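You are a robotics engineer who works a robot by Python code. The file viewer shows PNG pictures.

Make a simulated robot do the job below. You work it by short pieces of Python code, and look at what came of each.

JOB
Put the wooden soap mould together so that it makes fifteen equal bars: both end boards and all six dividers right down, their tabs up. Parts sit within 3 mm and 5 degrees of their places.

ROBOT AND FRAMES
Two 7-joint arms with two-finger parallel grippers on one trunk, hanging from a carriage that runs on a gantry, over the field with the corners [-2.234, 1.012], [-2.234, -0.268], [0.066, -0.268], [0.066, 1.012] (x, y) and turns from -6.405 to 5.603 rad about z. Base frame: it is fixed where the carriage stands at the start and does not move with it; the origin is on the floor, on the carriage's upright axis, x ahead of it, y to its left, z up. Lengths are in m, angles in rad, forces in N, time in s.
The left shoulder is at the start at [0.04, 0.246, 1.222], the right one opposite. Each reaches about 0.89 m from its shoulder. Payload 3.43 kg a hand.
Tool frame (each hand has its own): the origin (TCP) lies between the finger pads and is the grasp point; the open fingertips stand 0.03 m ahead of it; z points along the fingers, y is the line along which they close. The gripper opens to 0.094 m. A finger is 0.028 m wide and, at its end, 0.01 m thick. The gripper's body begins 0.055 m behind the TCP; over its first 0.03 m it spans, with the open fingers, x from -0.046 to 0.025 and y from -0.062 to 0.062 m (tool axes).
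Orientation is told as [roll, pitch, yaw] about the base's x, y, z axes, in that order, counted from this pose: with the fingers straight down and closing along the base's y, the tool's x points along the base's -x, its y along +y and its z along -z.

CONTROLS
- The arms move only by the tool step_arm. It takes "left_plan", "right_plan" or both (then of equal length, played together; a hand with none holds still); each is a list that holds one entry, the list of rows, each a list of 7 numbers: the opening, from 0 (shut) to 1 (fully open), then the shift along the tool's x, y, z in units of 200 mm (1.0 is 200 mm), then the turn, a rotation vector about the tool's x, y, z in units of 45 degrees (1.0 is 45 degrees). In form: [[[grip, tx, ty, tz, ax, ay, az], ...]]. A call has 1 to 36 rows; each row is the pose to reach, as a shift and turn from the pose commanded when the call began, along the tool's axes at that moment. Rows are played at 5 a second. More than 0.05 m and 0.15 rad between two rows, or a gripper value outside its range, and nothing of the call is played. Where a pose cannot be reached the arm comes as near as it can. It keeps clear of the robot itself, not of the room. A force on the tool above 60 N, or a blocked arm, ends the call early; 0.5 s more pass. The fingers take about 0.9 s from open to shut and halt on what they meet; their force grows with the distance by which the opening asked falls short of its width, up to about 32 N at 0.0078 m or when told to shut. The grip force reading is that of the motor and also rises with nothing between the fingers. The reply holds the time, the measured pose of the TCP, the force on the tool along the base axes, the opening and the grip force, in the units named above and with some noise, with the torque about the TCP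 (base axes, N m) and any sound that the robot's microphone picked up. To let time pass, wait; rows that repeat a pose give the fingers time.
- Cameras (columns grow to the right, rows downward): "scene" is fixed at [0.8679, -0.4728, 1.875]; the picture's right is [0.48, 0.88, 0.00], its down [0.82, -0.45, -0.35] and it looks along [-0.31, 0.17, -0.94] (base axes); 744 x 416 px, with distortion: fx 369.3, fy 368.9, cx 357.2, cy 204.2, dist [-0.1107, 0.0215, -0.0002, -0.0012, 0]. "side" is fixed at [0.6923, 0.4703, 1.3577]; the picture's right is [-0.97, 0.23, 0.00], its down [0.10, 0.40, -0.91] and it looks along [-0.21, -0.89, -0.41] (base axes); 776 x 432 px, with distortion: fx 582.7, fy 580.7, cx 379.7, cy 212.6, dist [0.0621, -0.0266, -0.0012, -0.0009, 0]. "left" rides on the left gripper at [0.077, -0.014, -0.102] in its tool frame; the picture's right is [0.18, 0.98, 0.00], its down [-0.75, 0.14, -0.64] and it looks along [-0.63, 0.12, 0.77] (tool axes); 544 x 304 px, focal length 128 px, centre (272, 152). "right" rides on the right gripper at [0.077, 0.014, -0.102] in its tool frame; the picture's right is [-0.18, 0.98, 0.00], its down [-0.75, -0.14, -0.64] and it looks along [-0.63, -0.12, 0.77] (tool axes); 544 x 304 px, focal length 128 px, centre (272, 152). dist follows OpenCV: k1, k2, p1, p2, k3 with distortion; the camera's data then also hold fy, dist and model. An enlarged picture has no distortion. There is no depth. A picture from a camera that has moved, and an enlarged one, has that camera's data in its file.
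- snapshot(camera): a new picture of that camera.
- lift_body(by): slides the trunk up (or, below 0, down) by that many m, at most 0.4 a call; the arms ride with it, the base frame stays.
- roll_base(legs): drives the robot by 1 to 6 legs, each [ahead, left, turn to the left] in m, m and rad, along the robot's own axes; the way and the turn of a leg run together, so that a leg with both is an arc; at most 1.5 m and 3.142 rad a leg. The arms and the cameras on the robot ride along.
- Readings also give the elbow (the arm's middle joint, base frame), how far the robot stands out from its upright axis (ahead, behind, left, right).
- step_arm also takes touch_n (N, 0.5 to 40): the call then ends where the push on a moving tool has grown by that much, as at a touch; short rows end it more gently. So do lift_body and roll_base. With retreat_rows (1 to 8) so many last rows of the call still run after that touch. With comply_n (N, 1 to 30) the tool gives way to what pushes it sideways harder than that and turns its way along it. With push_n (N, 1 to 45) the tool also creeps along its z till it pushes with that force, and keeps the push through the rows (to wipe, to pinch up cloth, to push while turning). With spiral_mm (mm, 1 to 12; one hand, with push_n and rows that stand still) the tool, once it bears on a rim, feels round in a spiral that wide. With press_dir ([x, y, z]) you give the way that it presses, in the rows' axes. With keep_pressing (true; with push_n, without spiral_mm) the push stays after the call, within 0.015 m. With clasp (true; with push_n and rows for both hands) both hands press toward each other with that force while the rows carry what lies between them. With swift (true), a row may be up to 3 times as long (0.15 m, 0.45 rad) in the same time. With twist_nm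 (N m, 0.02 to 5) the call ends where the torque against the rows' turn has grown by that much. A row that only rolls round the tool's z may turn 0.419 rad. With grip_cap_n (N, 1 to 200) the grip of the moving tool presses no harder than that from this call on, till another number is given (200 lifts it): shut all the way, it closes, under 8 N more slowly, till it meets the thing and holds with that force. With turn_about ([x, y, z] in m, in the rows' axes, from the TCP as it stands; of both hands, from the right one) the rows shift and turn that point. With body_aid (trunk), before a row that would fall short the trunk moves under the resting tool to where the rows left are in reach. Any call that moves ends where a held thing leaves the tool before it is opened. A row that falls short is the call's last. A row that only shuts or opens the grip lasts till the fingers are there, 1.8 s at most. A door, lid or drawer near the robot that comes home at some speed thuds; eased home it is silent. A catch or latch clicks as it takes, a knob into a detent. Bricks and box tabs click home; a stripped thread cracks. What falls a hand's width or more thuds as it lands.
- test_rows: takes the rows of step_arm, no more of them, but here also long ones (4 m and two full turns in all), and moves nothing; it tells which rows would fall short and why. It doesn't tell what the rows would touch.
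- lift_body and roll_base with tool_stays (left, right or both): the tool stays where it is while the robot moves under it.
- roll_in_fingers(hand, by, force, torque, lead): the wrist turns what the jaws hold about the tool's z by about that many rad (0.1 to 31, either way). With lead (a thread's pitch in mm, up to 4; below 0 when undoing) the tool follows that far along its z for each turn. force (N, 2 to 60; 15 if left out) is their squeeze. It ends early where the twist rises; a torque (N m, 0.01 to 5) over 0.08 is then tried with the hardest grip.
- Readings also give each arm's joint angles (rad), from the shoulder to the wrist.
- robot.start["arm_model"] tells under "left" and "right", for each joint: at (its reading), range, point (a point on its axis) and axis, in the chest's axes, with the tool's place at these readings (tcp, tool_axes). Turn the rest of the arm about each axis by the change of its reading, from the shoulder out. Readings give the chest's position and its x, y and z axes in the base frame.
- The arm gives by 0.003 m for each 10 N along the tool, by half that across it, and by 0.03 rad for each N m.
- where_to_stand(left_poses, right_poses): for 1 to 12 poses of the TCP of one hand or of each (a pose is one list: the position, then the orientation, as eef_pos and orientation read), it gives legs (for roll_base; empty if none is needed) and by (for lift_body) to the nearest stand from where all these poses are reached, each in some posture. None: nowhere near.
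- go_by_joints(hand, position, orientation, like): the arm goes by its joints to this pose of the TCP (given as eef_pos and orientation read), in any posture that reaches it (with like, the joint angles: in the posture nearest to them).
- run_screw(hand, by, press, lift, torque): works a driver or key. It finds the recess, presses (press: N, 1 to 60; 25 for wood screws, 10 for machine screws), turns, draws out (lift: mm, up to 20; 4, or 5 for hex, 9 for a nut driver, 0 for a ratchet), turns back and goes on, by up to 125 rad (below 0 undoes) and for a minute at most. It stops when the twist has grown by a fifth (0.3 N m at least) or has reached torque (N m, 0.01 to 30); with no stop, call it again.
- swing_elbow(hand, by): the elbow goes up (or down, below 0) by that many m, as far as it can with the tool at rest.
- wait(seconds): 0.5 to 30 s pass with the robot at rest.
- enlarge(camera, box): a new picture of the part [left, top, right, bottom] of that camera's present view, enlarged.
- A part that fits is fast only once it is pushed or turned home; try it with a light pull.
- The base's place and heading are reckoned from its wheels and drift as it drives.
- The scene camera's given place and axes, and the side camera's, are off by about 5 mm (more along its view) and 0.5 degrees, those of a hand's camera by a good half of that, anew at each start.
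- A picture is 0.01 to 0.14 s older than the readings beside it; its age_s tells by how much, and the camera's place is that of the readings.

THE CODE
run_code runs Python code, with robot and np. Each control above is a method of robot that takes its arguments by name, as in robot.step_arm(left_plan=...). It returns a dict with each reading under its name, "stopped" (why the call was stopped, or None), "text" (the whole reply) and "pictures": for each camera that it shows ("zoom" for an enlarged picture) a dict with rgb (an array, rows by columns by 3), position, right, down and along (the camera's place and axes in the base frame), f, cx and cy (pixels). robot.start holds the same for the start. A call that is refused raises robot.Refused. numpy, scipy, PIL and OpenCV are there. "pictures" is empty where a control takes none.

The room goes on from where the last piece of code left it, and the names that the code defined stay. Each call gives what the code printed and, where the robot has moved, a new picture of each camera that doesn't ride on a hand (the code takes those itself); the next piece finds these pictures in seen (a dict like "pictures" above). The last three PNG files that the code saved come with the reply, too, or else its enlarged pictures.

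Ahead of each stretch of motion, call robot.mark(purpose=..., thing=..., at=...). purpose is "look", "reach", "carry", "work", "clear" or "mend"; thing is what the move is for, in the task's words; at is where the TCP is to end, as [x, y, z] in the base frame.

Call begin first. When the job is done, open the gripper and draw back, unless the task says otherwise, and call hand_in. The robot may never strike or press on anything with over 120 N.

Request:
begin()

```text
The code runs in /workdir/runs/start0.
time_s: 0.0
left_eef_pos: [0.3143, -0.0602, 1.1827]
left_orientation: [0.001, 0.0, 0.0]
left_force: [-0.2, 0.1, -0.6]
left_moment: [-0.01, 0.01, 0.0]
left_gripper_width: 0.0938
left_finger_force: 0.1
left_joint angles: [2.553, 0.061, -1.806, 1.915, -0.998, 0.855, -2.717]
left_elbow: [0.2357, 0.2383, 1.4976]
right_eef_pos: [0.391, -0.4231, 1.1865]
right_orientation: [0.0, -0.001, 0.0]
right_force: [-0.2, -0.3, -0.1]
right_moment: [-0.03, -0.02, 0.0]
right_gripper_width: 0.0943
right_finger_force: 0.1
right_joint angles: [-0.14, 2.293, 0.342, 1.922, -1.421, 0.716, 2.159]
right_elbow: [0.1008, -0.4918, 1.4477]
trunk travel left (down, up): [-0.375, 0.406]
robot x, y, heading: [-0.0022, -0.0014, -0.004]
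stands out: [0.445, 0.094, 0.312, 0.577]
chest position: [-0.0008, 0.001, 1.2219]
chest axes: [[1.0, 0.0, 0.0], [0.0, 1.0, 0.0], [0.0, 0.0, 1.0]]
at 0 s; pictures: scene, side
```

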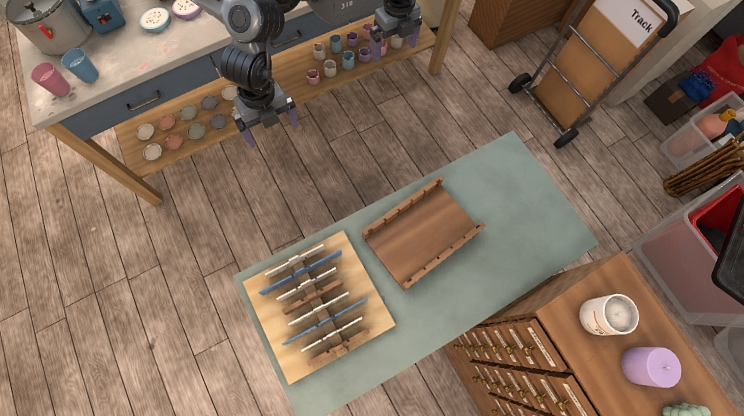

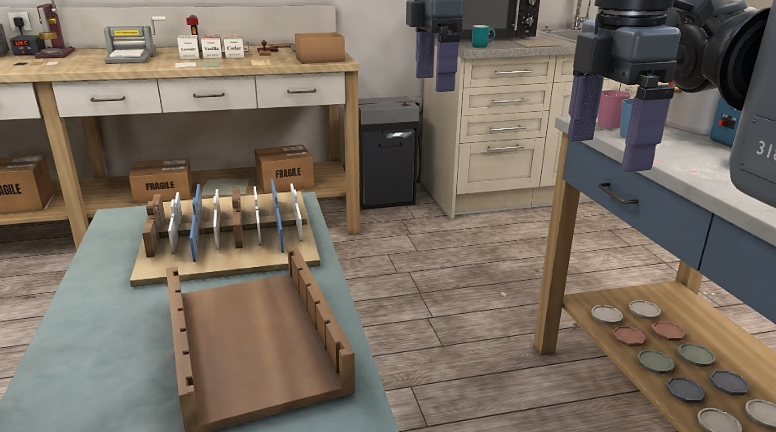

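```python
import numpy as np, json
from PIL import Image
print(robot.start.keys())
for k,v in robot.start.items():
    if k not in ('pictures','text'): print(k, v)
for c,p in robot.start['pictures'].items():
    print(c,{k:(v if k!='rgb' else v.shape) for k,v in p.items()})
z1=robot.enlarge(camera='side',box=[120,160,340,300])
z2=robot.enlarge(camera='side',box=[140,235,380,432])
z3=robot.enlarge(camera='scene',box=[230,215,410,395])
print(z1['text']); print({k:(v if k!='rgb' else v.shape) for k,v in z1['pictures']['zoom'].items()})
```

```text
dict_keys(['stopped', 'text', 'time_s', 'left_eef_pos', 'left_orientation', 'left_force', 'left_moment', 'left_gripper_width', 'left_finger_force', 'left_joint angles', 'left_elbow', 'right_eef_pos', 'right_orientation', 'right_force', 'right_moment', 'right_gripper_width', 'right_finger_force', 'right_joint angles', 'right_elbow', 'trunk travel left (down, up)', 'robot x, y, heading', 'stands out', 'chest position', 'chest axes', 'pictures', 'arm_model'])
stopped None
time_s 0.0
left_eef_pos [0.3143, -0.0602, 1.1827]
left_orientation [0.001, 0.0, 0.0]
left_force [-0.2, 0.1, -0.6]
left_moment [-0.01, 0.01, 0.0]
left_gripper_width 0.0938
left_finger_force 0.1
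left_joint angles [2.553, 0.061, -1.806, 1.915, -0.998, 0.855, -2.717]
left_elbow [0.2357, 0.2383, 1.4976]
right_eef_pos [0.391, -0.4231, 1.1865]
right_orientation [0.0, -0.001, 0.0]
right_force [-0.2, -0.3, -0.1]
right_moment [-0.03, -0.02, 0.0]
right_gripper_width 0.0943
right_finger_force 0.1
right_joint angles [-0.14, 2.293, 0.342, 1.922, -1.421, 0.716, 2.159]
right_elbow [0.1008, -0.4918, 1.4477]
trunk travel left (down, up) [-0.375, 0.406]
robot x, y, heading [-0.0022, -0.0014, -0.004]
stands out [0.445, 0.094, 0.312, 0.577]
chest position [-0.0008, 0.001, 1.2219]
chest axes [[1.0, 0.0, 0.0], [0.0, 1.0, 0.0], [0.0, 0.0, 1.0]]
arm_model {'left': {'at': [2.55272, 0.06126, -1.80659, 1.91498, -0.99903, 0.85486, -2.71818], 'range': [[-1.15192, 2.96706], [-0.40143, 2.56563], [-2.56563, 2.56563], [0.03491, 2.51327], [-1.46608, 1.46608], [-2.00713, 2.00713], [-3.00197, 3.00197]], 'point': [[0.04, 0.1732, 0.0], [0.04, 0.2462, 0.0], [0.0963, 0.2524, 0.0844], [0.2349, 0.2366, 0.2787], [0.2613, -0.0363, 0.2017], [0.315, -0.0605, 0.1503], [0.315, -0.0604, 0.0953]], 'axis': [[0.0, -1.0, 0.0], [-0.8316, 0.0, 0.5554], [-0.5544, -0.0613, -0.83], [0.8006, 0.2331, -0.552], [-0.5986, 0.2698, -0.7543], [0.4106, 0.9118, 0.0003], [0.0002, -0.0004, 1.0]], 'slides': [False, False, False, False, False, False, False], 'tcp': [0.315, -0.0604, -0.0397], 'tool_axes': [[-1.0, -0.0002, 0.0002], [-0.0002, 1.0, 0.0004], [-0.0002, 0.0004, -1.0]]}, 'right': {'at': [-0.13945, 2.29301, 0.34296, 1.92143, -1.42052, 0.71489, 2.15845], 'range': [[-1.15192, 2.96706], [-0.40143, 2.56563], [-2.56563, 2.56563], [0.03491, 2.51327], [-1.46608, 1.46608], [-2.00713, 2.00713], [-3.00197, 3.00197]], 'point': [[0.04, -0.1732, 0.0], [0.04, -0.2462, 0.0], [0.0493, -0.3224, 0.0666], [0.1014, -0.4935, 0.2255], [0.3628, -0.3811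, 0.214], [0.3912, -0.4237, 0.155], [0.3912, -0.4237, 0.1]], 'axis': [[0.0, -1.0, 0.0], [-0.9903, 0.0, 0.139], [0.0919, -0.7504, 0.6546], [-0.2348, 0.6225, 0.7465], [0.4186, -0.6284, 0.6557], [0.8322, 0.5544, 0.0001], [0.0001, -0.0001, -1.0]], 'slides': [False, False, False, False, False, False, False], 'tcp': [0.3912, -0.4237, -0.035], 'tool_axes': [[-1.0, 0.0, -0.0001], [0.0, 1.0, -0.0001], [0.0001, -0.0001, -1.0]]}}
scene {'position': array([ 0.8679, -0.4728,  1.875 ]), 'right': array([0.4801, 0.8772, 0.    ]), 'down': array([ 0.8223, -0.45  , -0.3483]), 'along': array([-0.3055,  0.1672, -0.9374]), 'f': 369.3, 'cx': 357.2, 'cy': 204.2, 'fy': 368.9, 'dist': array([-0.1107,  0.0215, -0.0002, -0.0012,  0.    ]), 'model': 'radial', 'age_s': 0.013, 'rgb': (416, 744, 3)}
right {'position': array([ 0.3152, -0.4084,  1.2883]), 'right': array([0.1837, 0.983 , 0.0011]), 'down': array([ 0.7533, -0.1415,  0.6423]), 'along': array([ 0.6315, -0.1172, -0.7665]), 'f': 127.9, 'cx': 272.0, 'cy': 152.0, 'age_s': 0.043, 'rgb': (304, 544, 3)}
left {'position': array([ 0.2381, -0.0768,  1.2834]), 'right': array([-0.1851,  0.9827,  0.0022]), 'down': array([0.7538, 0.1405, 0.6419]), 'along': array([ 0.6305,  0.1205, -0.7668]), 'f': 127.9, 'cx': 272.0, 'cy': 152.0, 'age_s': 0.043, 'rgb': (304, 544, 3)}
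side {'position': array([0.6923, 0.4703, 1.3577]), 'right': array([-0.973 ,  0.2307,  0.    ]), 'down': array([ 0.0956,  0.4031, -0.9102]), 'along': array([-0.21  , -0.8856, -0.4143]), 'f': 582.7, 'cx': 379.7, 'cy': 212.6, 'fy': 580.7, 'dist': array([ 0.0621, -0.0266, -0.0012, -0.0009,  0.    ]), 'model': 'radial', 'age_s': 0.034, 'rgb': (432, 776, 3)}
3.11 times; it has an f, cx and cy of its own
{'position': array([0.6923, 0.4703, 1.3577]), 'right': array([-0.973 ,  0.2307,  0.    ]), 'down': array([ 0.0956,  0.4031, -0.9102]), 'along': array([-0.21  , -0.8856, -0.4143]), 'f': 1811.4, 'cx': 848.3, 'cy': 163.8, 'age_s': 0.034, 'rgb': (436, 776, 3)}
at 0 s; pictures: 002_zoom.png, 003_zoom.png, 004_zoom.png
```

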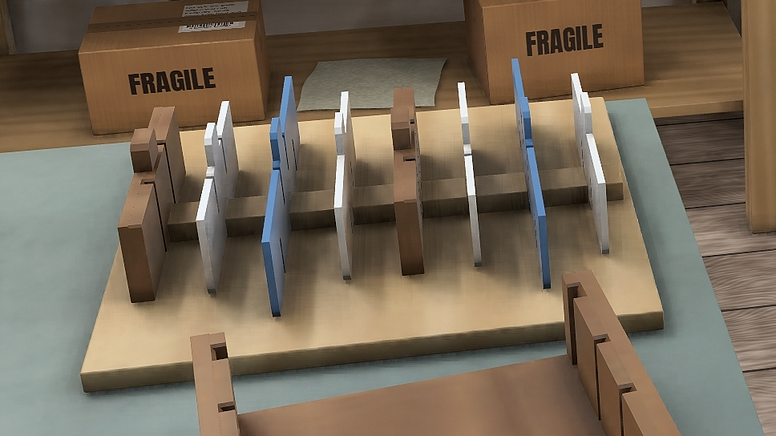

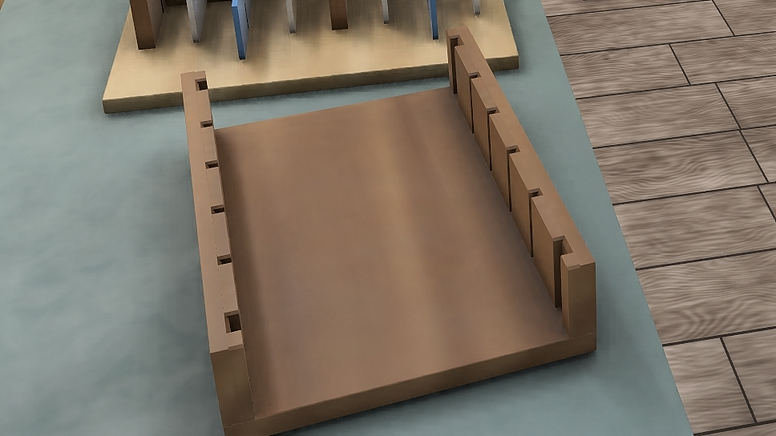

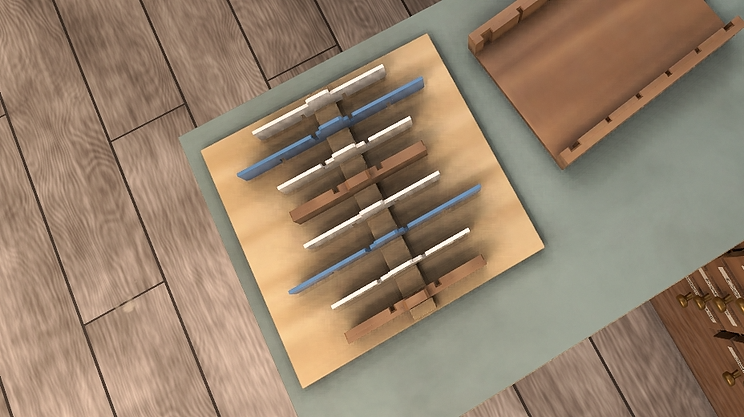

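```python
def save(p,name,scale=1):
    im=Image.fromarray(p['rgb'])
    if scale!=1: im=im.resize((int(im.width*scale),int(im.height*scale)),Image.LANCZOS)
    im.save(name)
Z={}
def zoom(cam,box,name=None,scale=2):
    r=robot.enlarge(camera=cam,box=box); p=r['pictures']['zoom']
    if name: save(p,name+'.png',scale); Z[name]=p
    return p
zoom('side',[130,180,259,270],'sA')
zoom('side',[205,175,334,265],'sB')
zoom('scene',[250,235,374,305],'cA')
for k in Z: print(k,{a:b for a,b in Z[k].items() if a!='rgb'})
```

```text
sA {'position': array([0.6923, 0.4703, 1.3577]), 'right': array([-0.973 ,  0.2307,  0.    ]), 'down': array([ 0.0956,  0.4031, -0.9102]), 'along': array([-0.21  , -0.8856, -0.4143]), 'f': 2823.1, 'cx': 1277.4, 'cy': 157.8, 'age_s': 0.034}
sB {'position': array([0.6923, 0.4703, 1.3577]), 'right': array([-0.973 ,  0.2307,  0.    ]), 'down': array([ 0.0956,  0.4031, -0.9102]), 'along': array([-0.21  , -0.8856, -0.4143]), 'f': 2815.6, 'cx': 917.6, 'cy': 182.1, 'age_s': 0.034}
cA {'position': array([ 0.8679, -0.4728,  1.875 ]), 'right': array([0.4801, 0.8772, 0.    ]), 'down': array([ 0.8223, -0.45  , -0.3483]), 'along': array([-0.3055,  0.1672, -0.9374]), 'f': 2144.9, 'cx': 639.0, 'cy': -179.3, 'age_s': 0.013}
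at 0 s; pictures: sA.png, sB.png, cA.png
```

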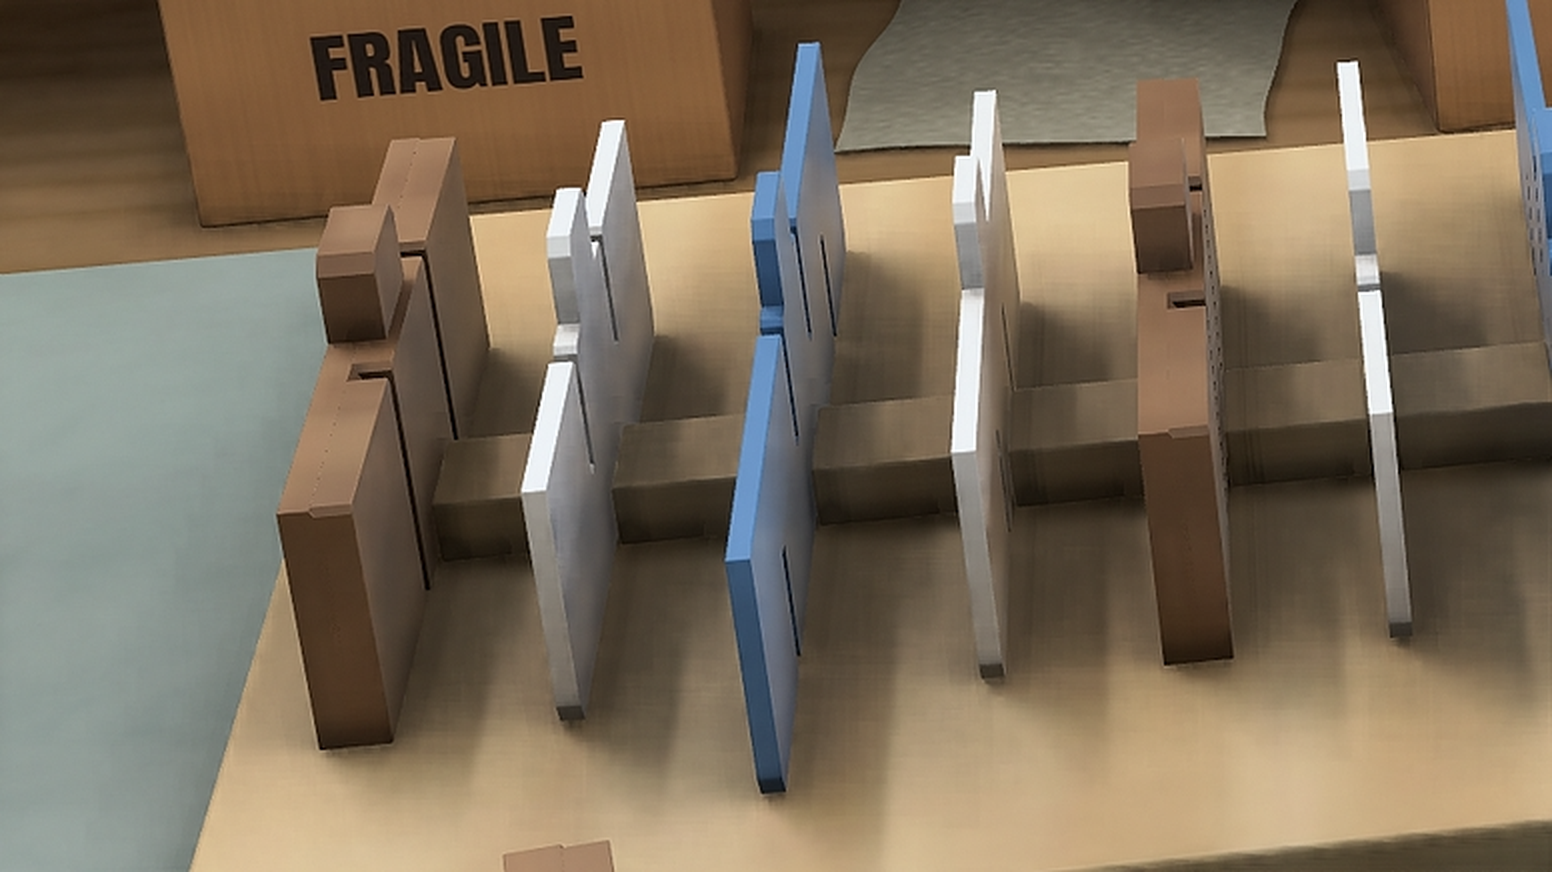

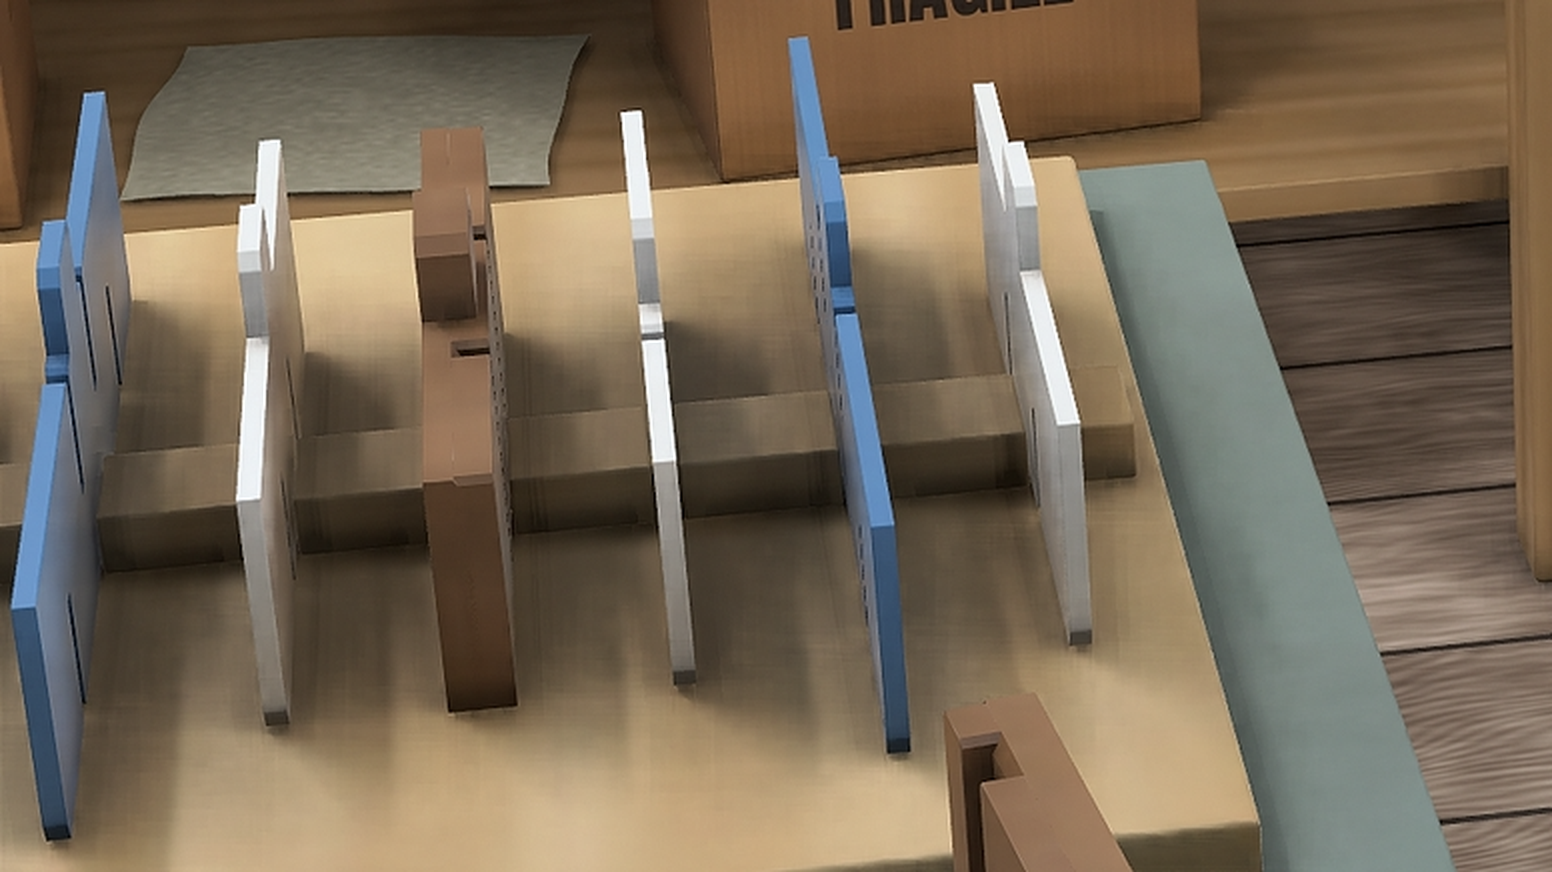

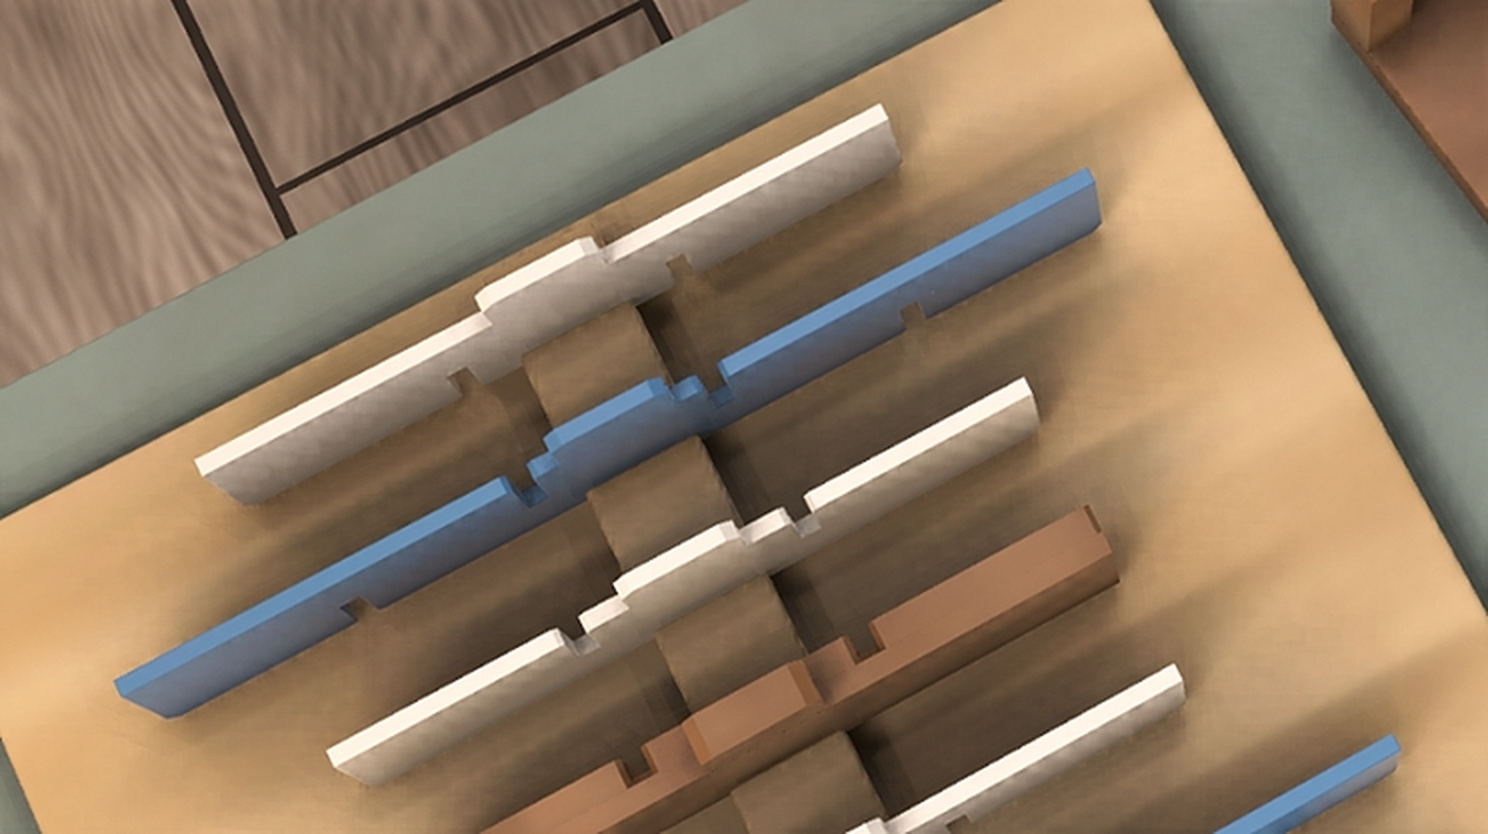

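```python
zoom('scene',[268,268,392,338],'cB')
zoom('scene',[270,305,394,375],'cC')
zoom('scene',[355,170,495,296],'cM')
```

```text
at 0 s; pictures: cB.png, cC.png, cM.png
```

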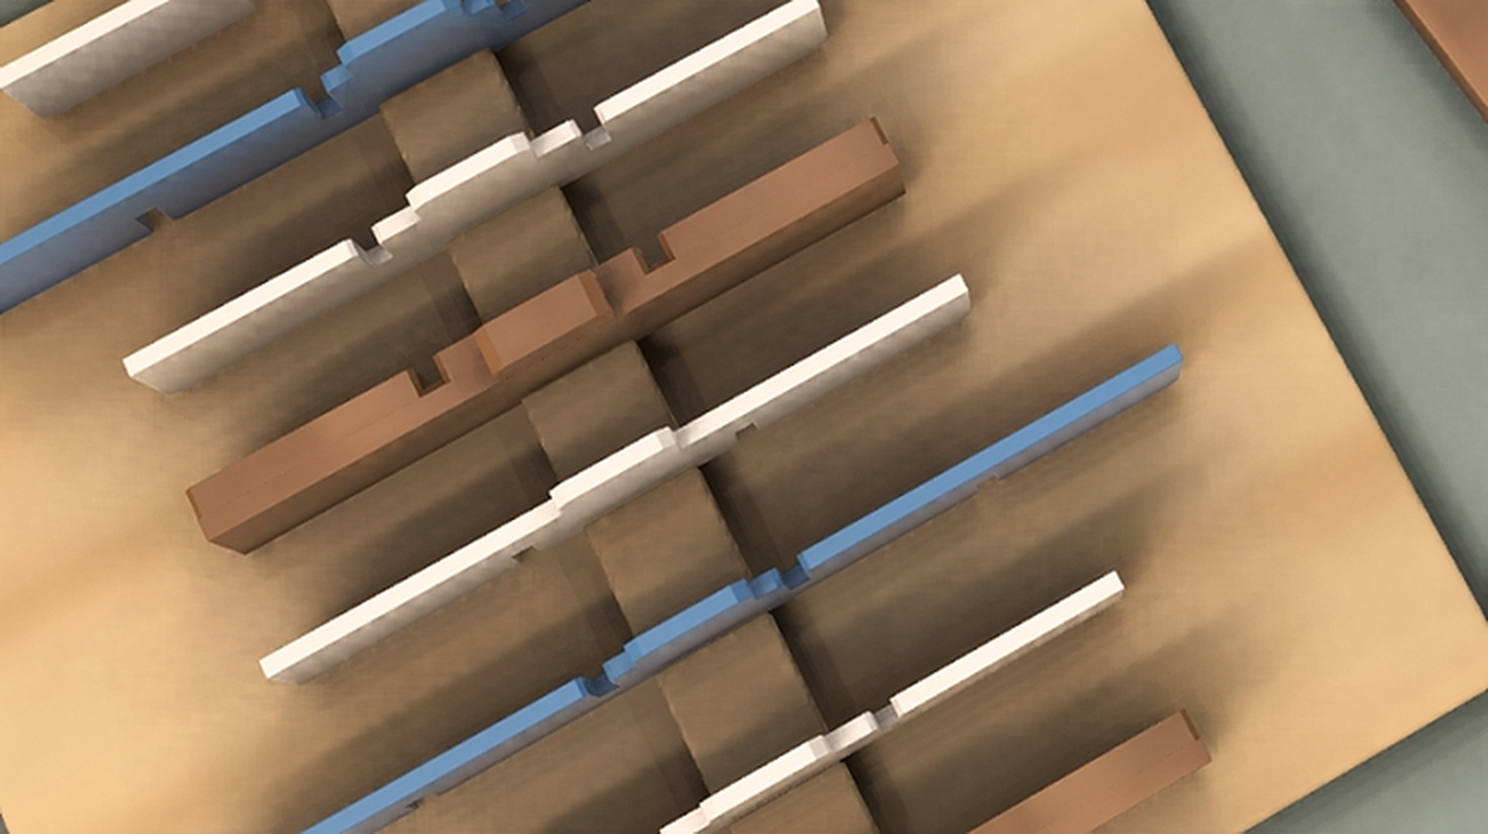

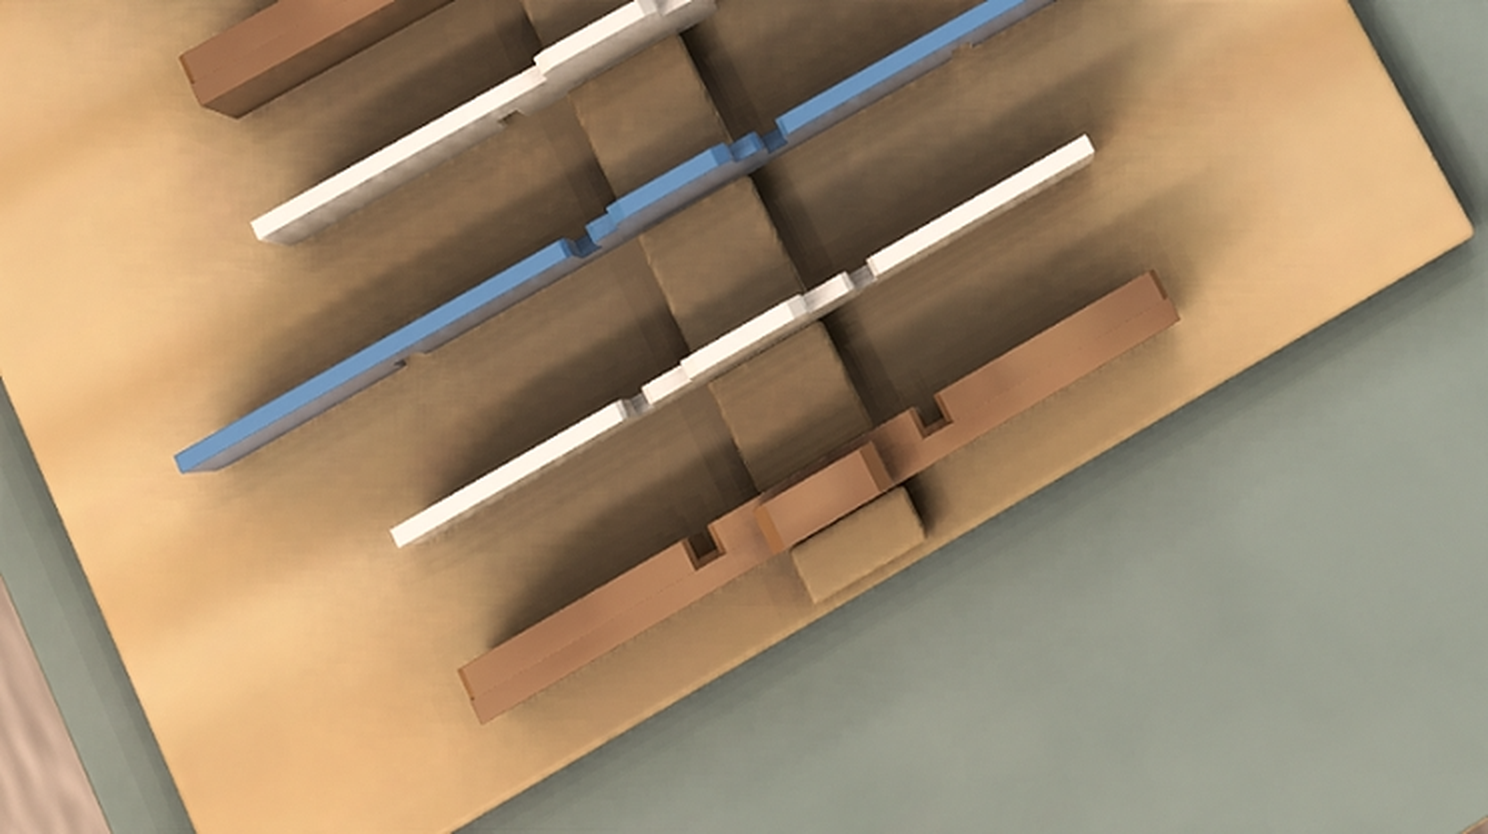

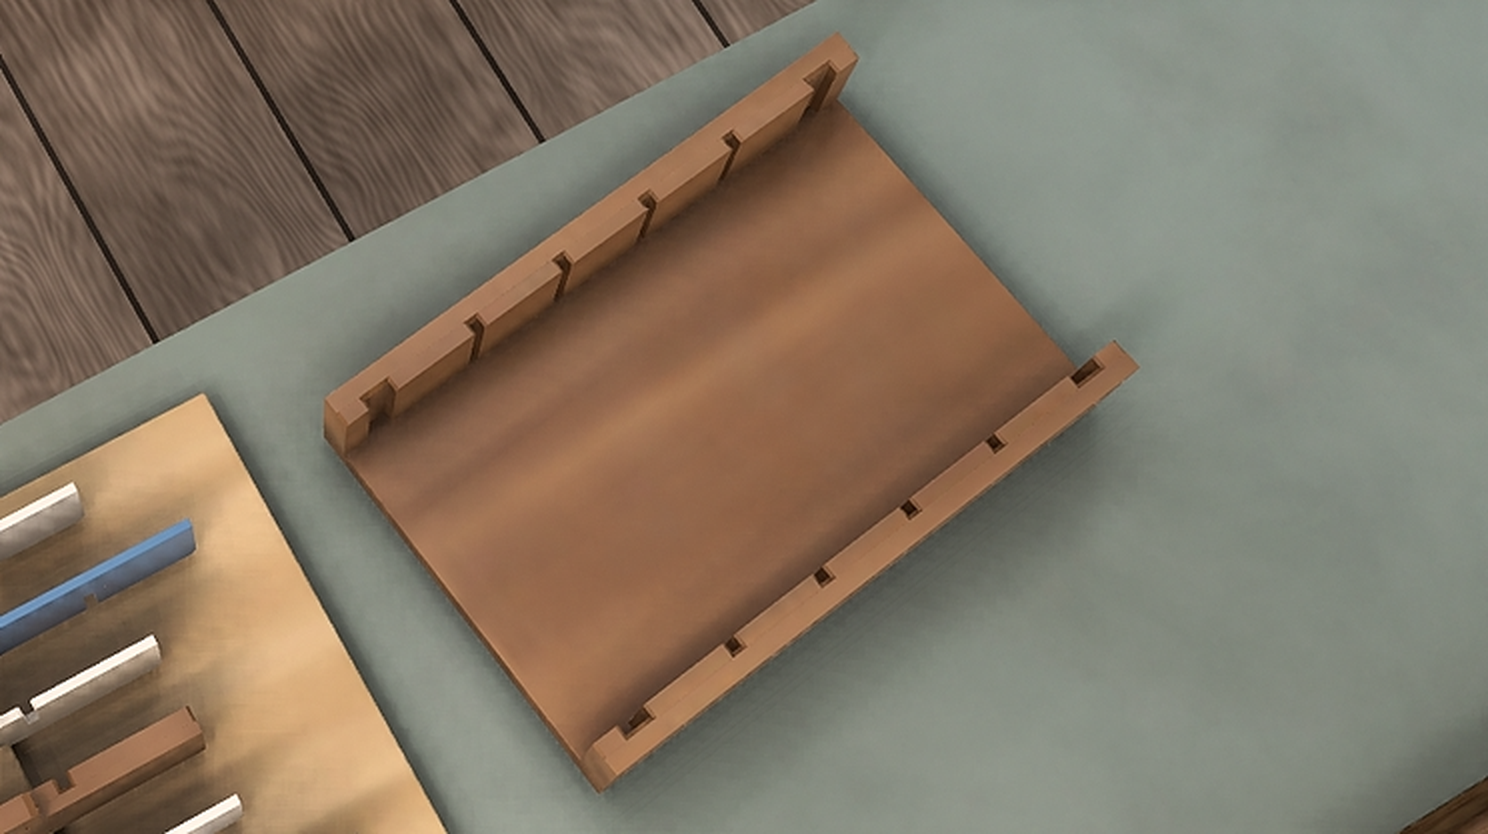

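```python
zoom('side',[140,245,269,317],'sM1')
zoom('side',[250,240,379,312],'sM2')
zoom('side',[250,300,379,400],'sM3')
```

```text
at 0 s; pictures: sM1.png, sM2.png, sM3.png
```

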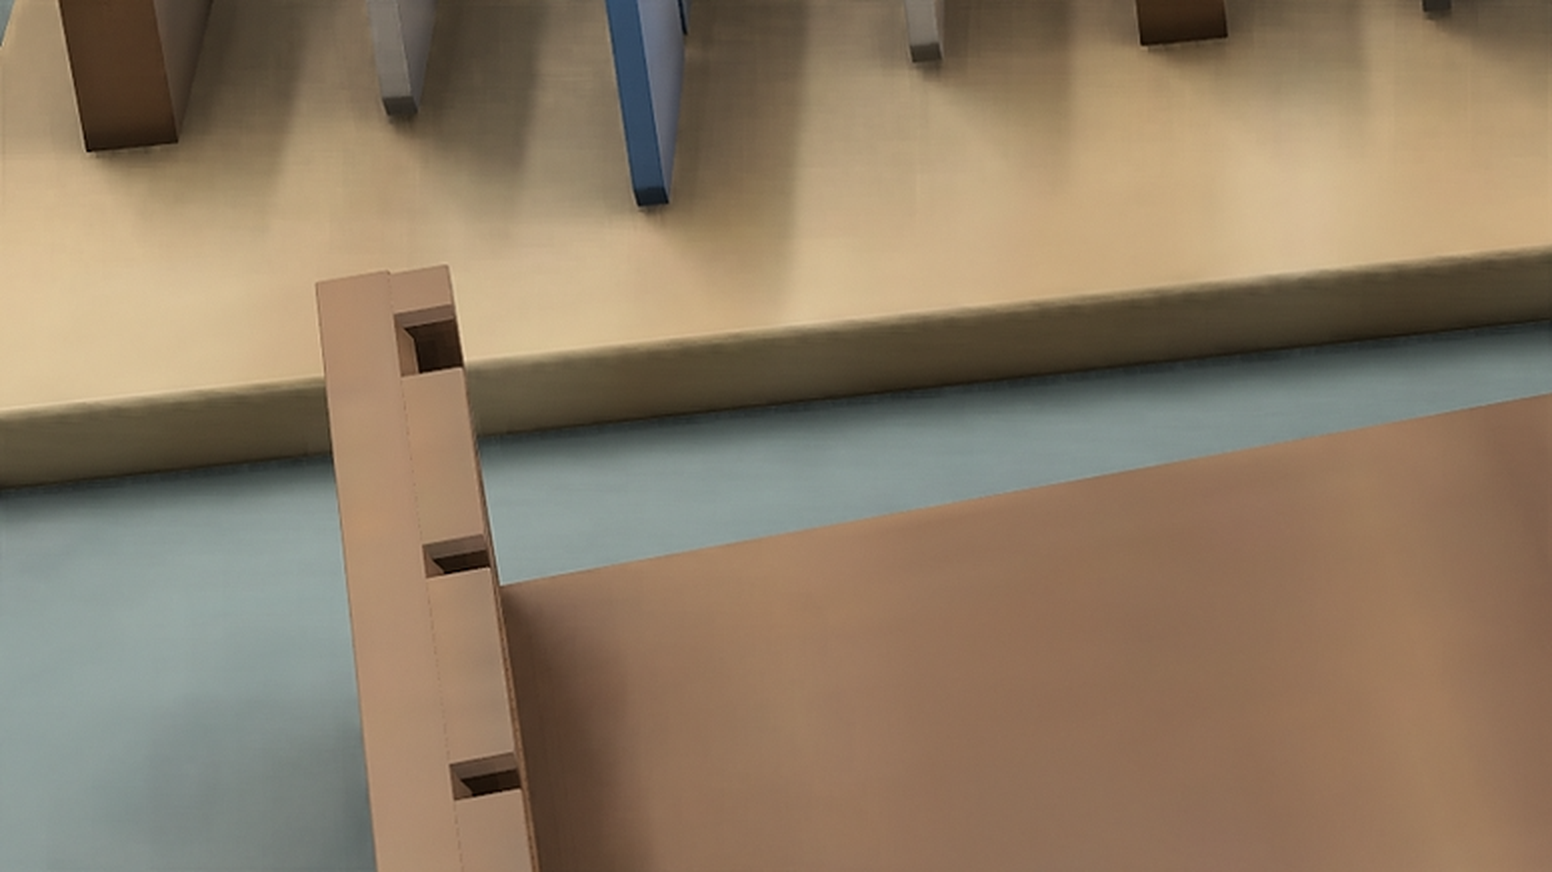

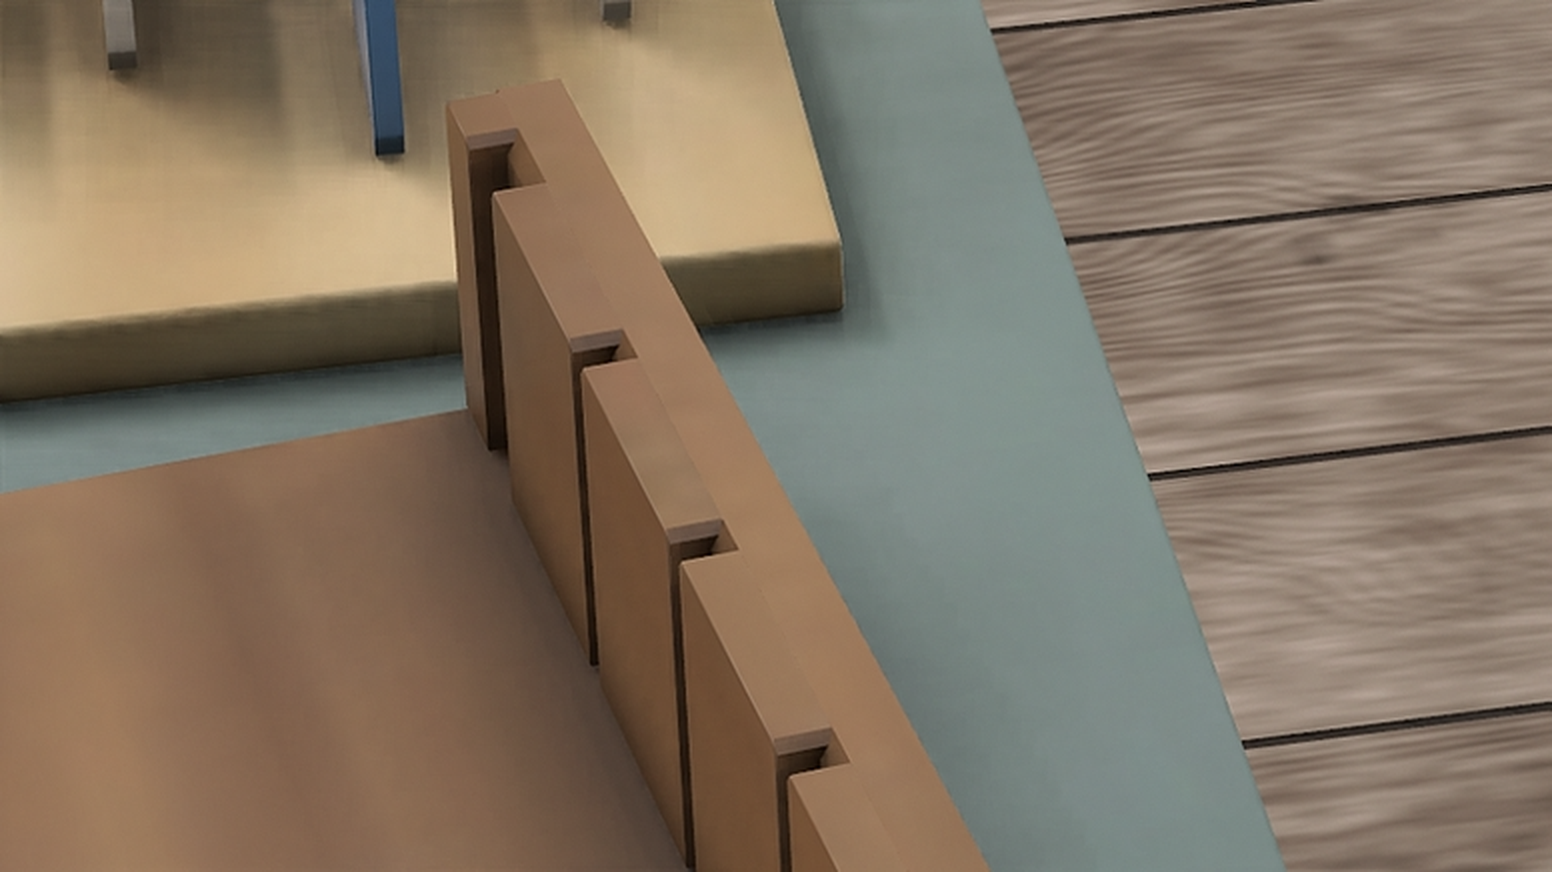

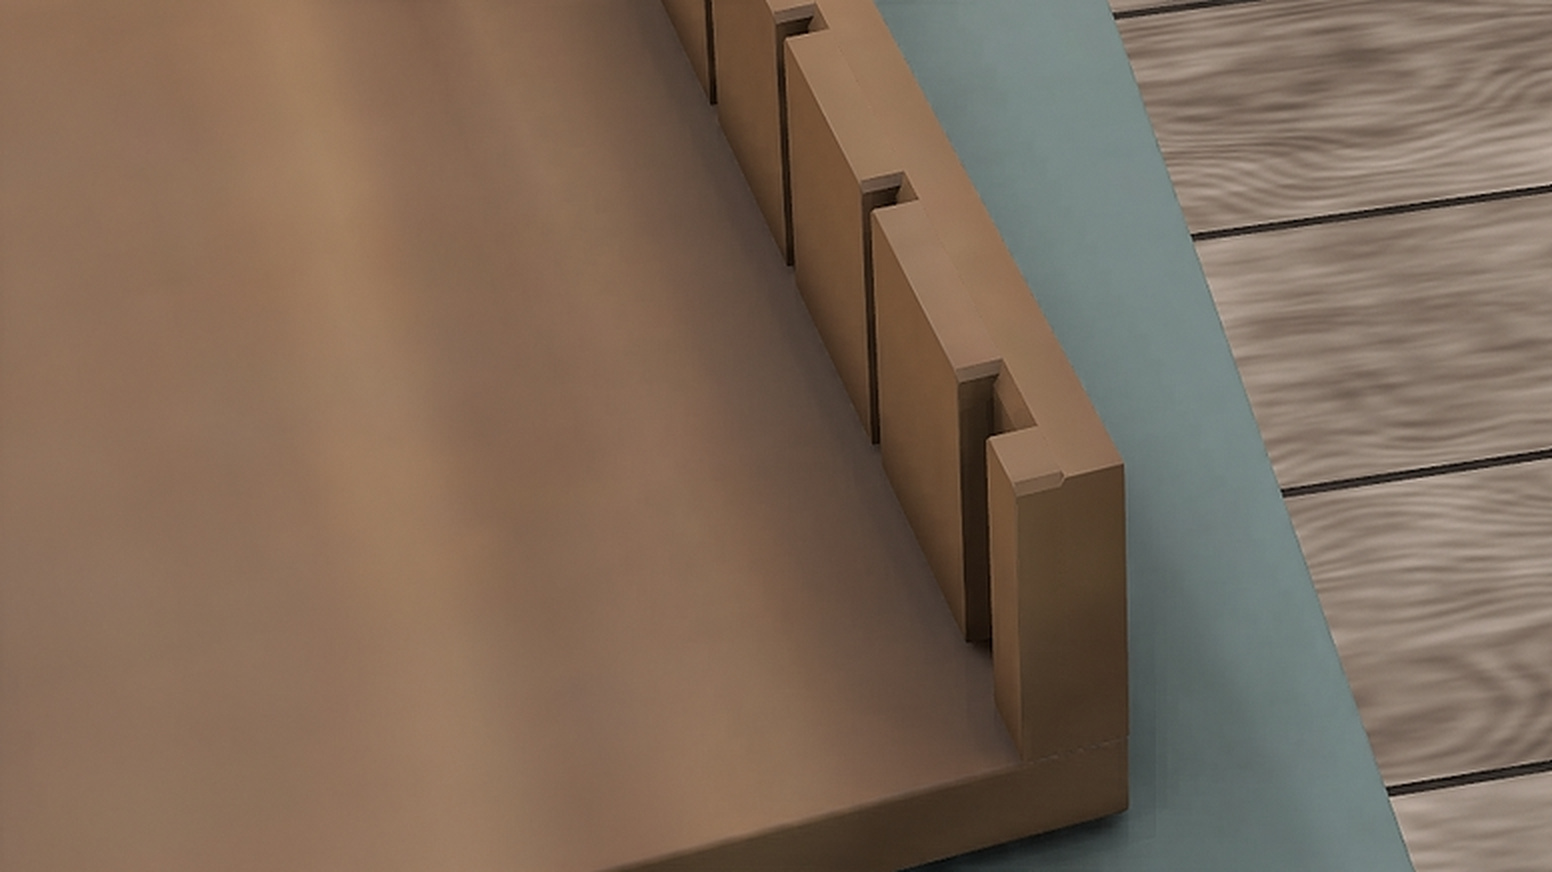

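```python
zoom('side',[140,320,269,432],'sM4')
zoom('scene',[350,172,474,242],'cM1')
zoom('scene',[378,220,502,290],'cM2')
for k in Z: print(k,Z[k]['f'],Z[k]['cx'],Z[k]['cy'],Z[k]['rgb'].shape)
```

```text
sA 2823.1 1277.4 157.8 (436, 776, 3)
sB 2815.6 917.6 182.1 (436, 776, 3)
cA 2144.9 639.0 -179.3 (417, 744, 3)
cB 2119.0 531.4 -368.0 (417, 744, 3)
cC 2066.6 517.1 -569.6 (417, 744, 3)
cM 1194.2 147.2 112.5 (417, 744, 3)
sM1 3524.9 1438.6 -195.3 (436, 776, 3)
sM2 3515.8 779.8 -165.4 (436, 776, 3)
sM3 2545.6 671.3 -381.6 (436, 776, 3)
sM4 2279.0 1065.4 -417.5 (436, 776, 3)
cM1 2171.2 44.8 191.5 (417, 744, 3)
cM2 2130.4 -116.6 -91.3 (417, 744, 3)
at 0 s; pictures: sM4.png, cM1.png, cM2.png
```

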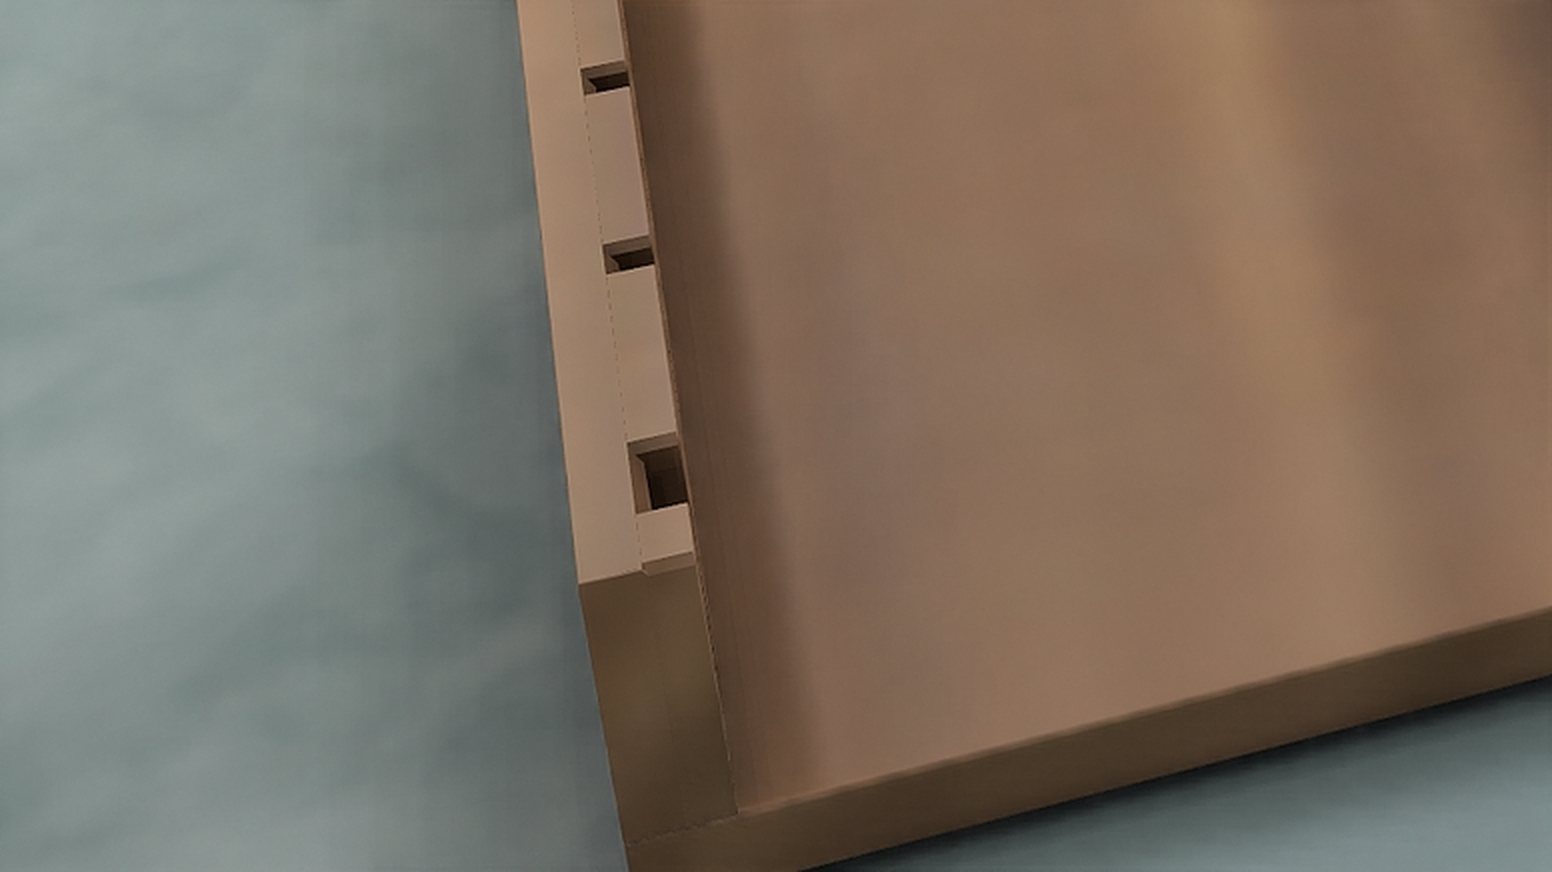

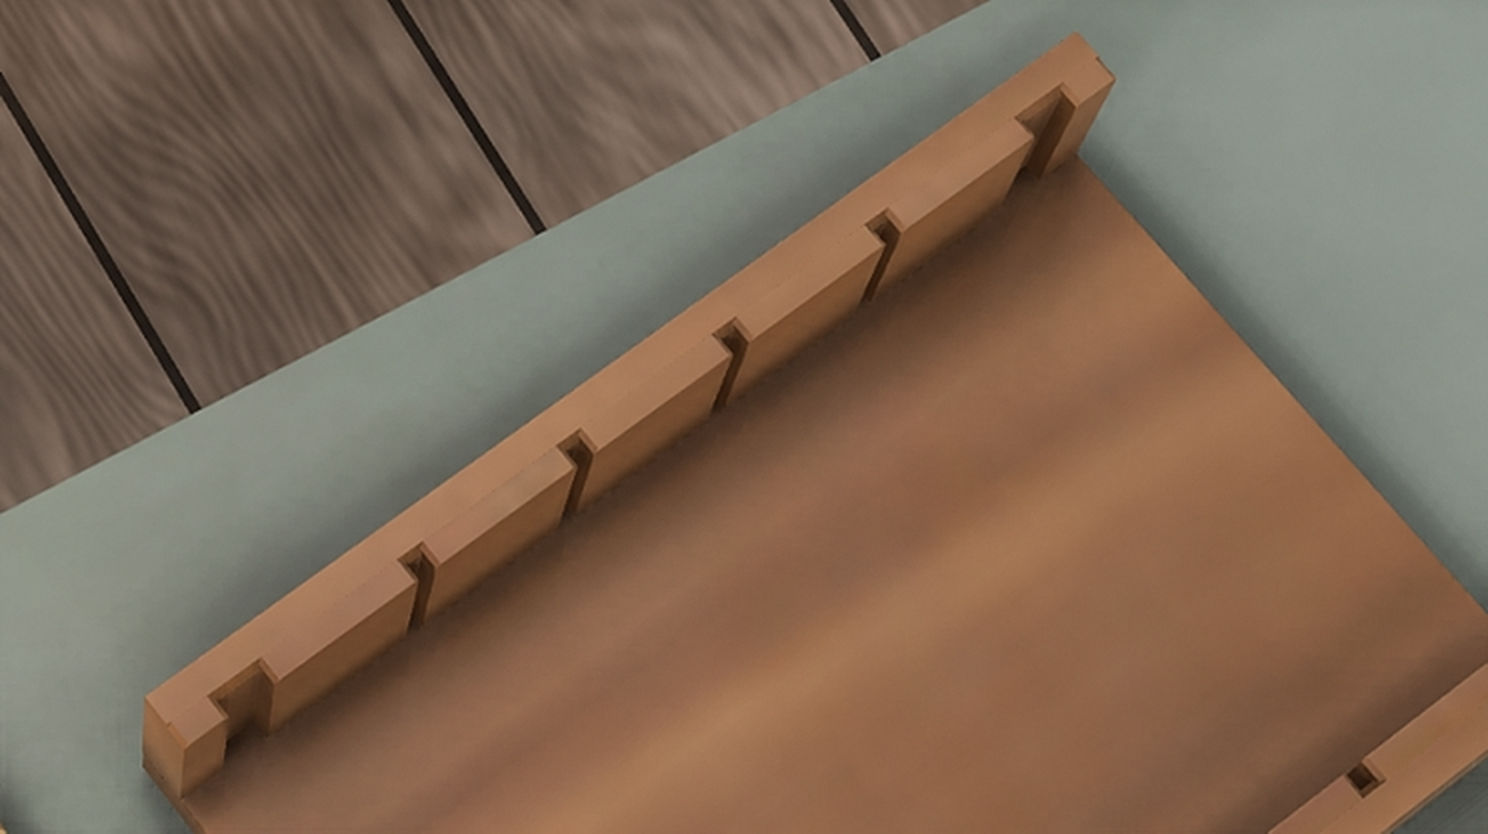

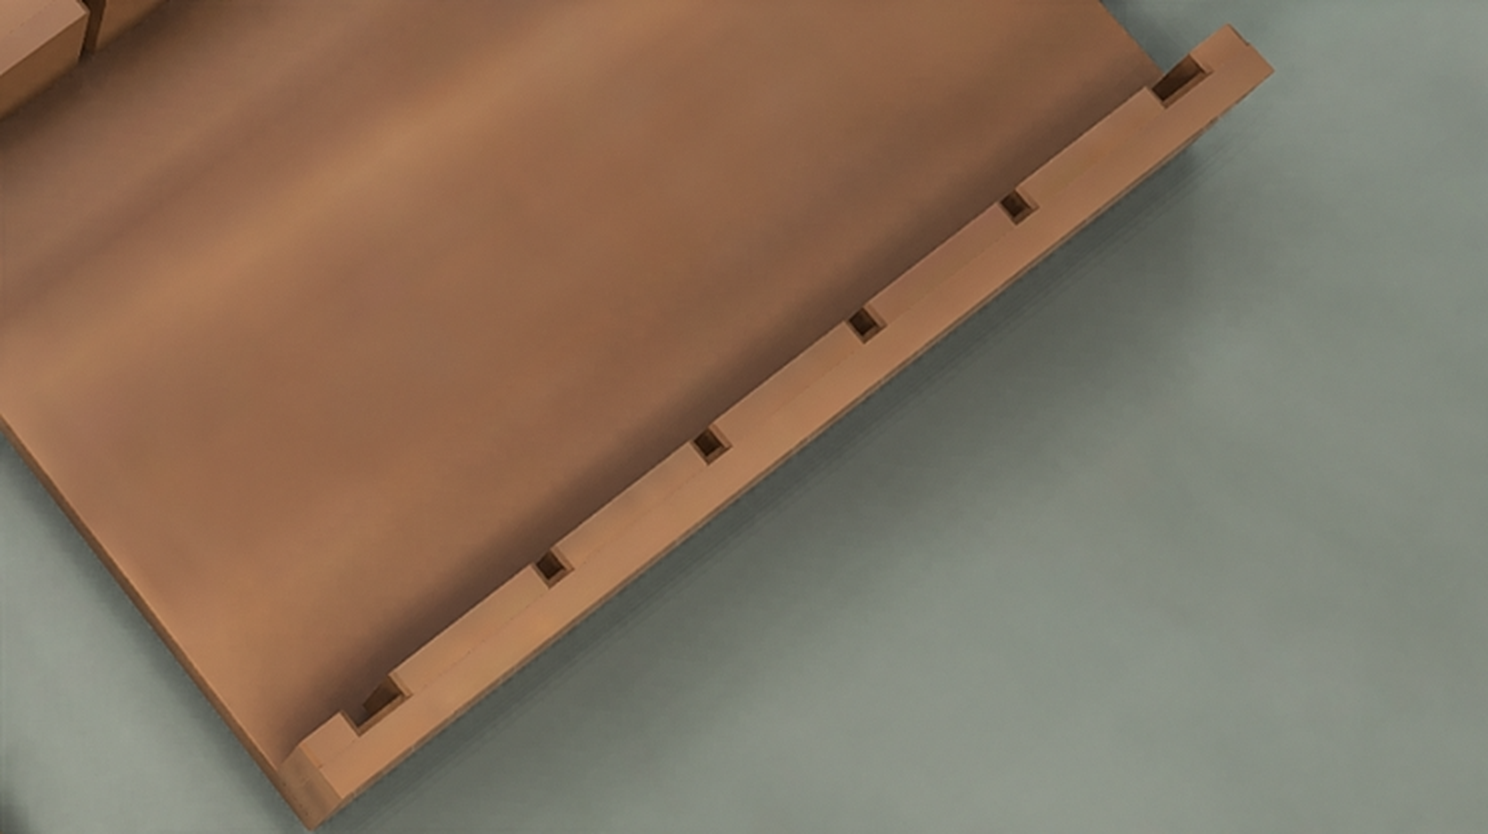

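```python
zoom('side',[370,20,499,100],'sGR')
zoom('side',[545,70,690,180],'sGL')
zoom('scene',[205,85,329,155],'cGR')
```

```text
at 0 s; pictures: sGR.png, sGL.png, cGR.png
```

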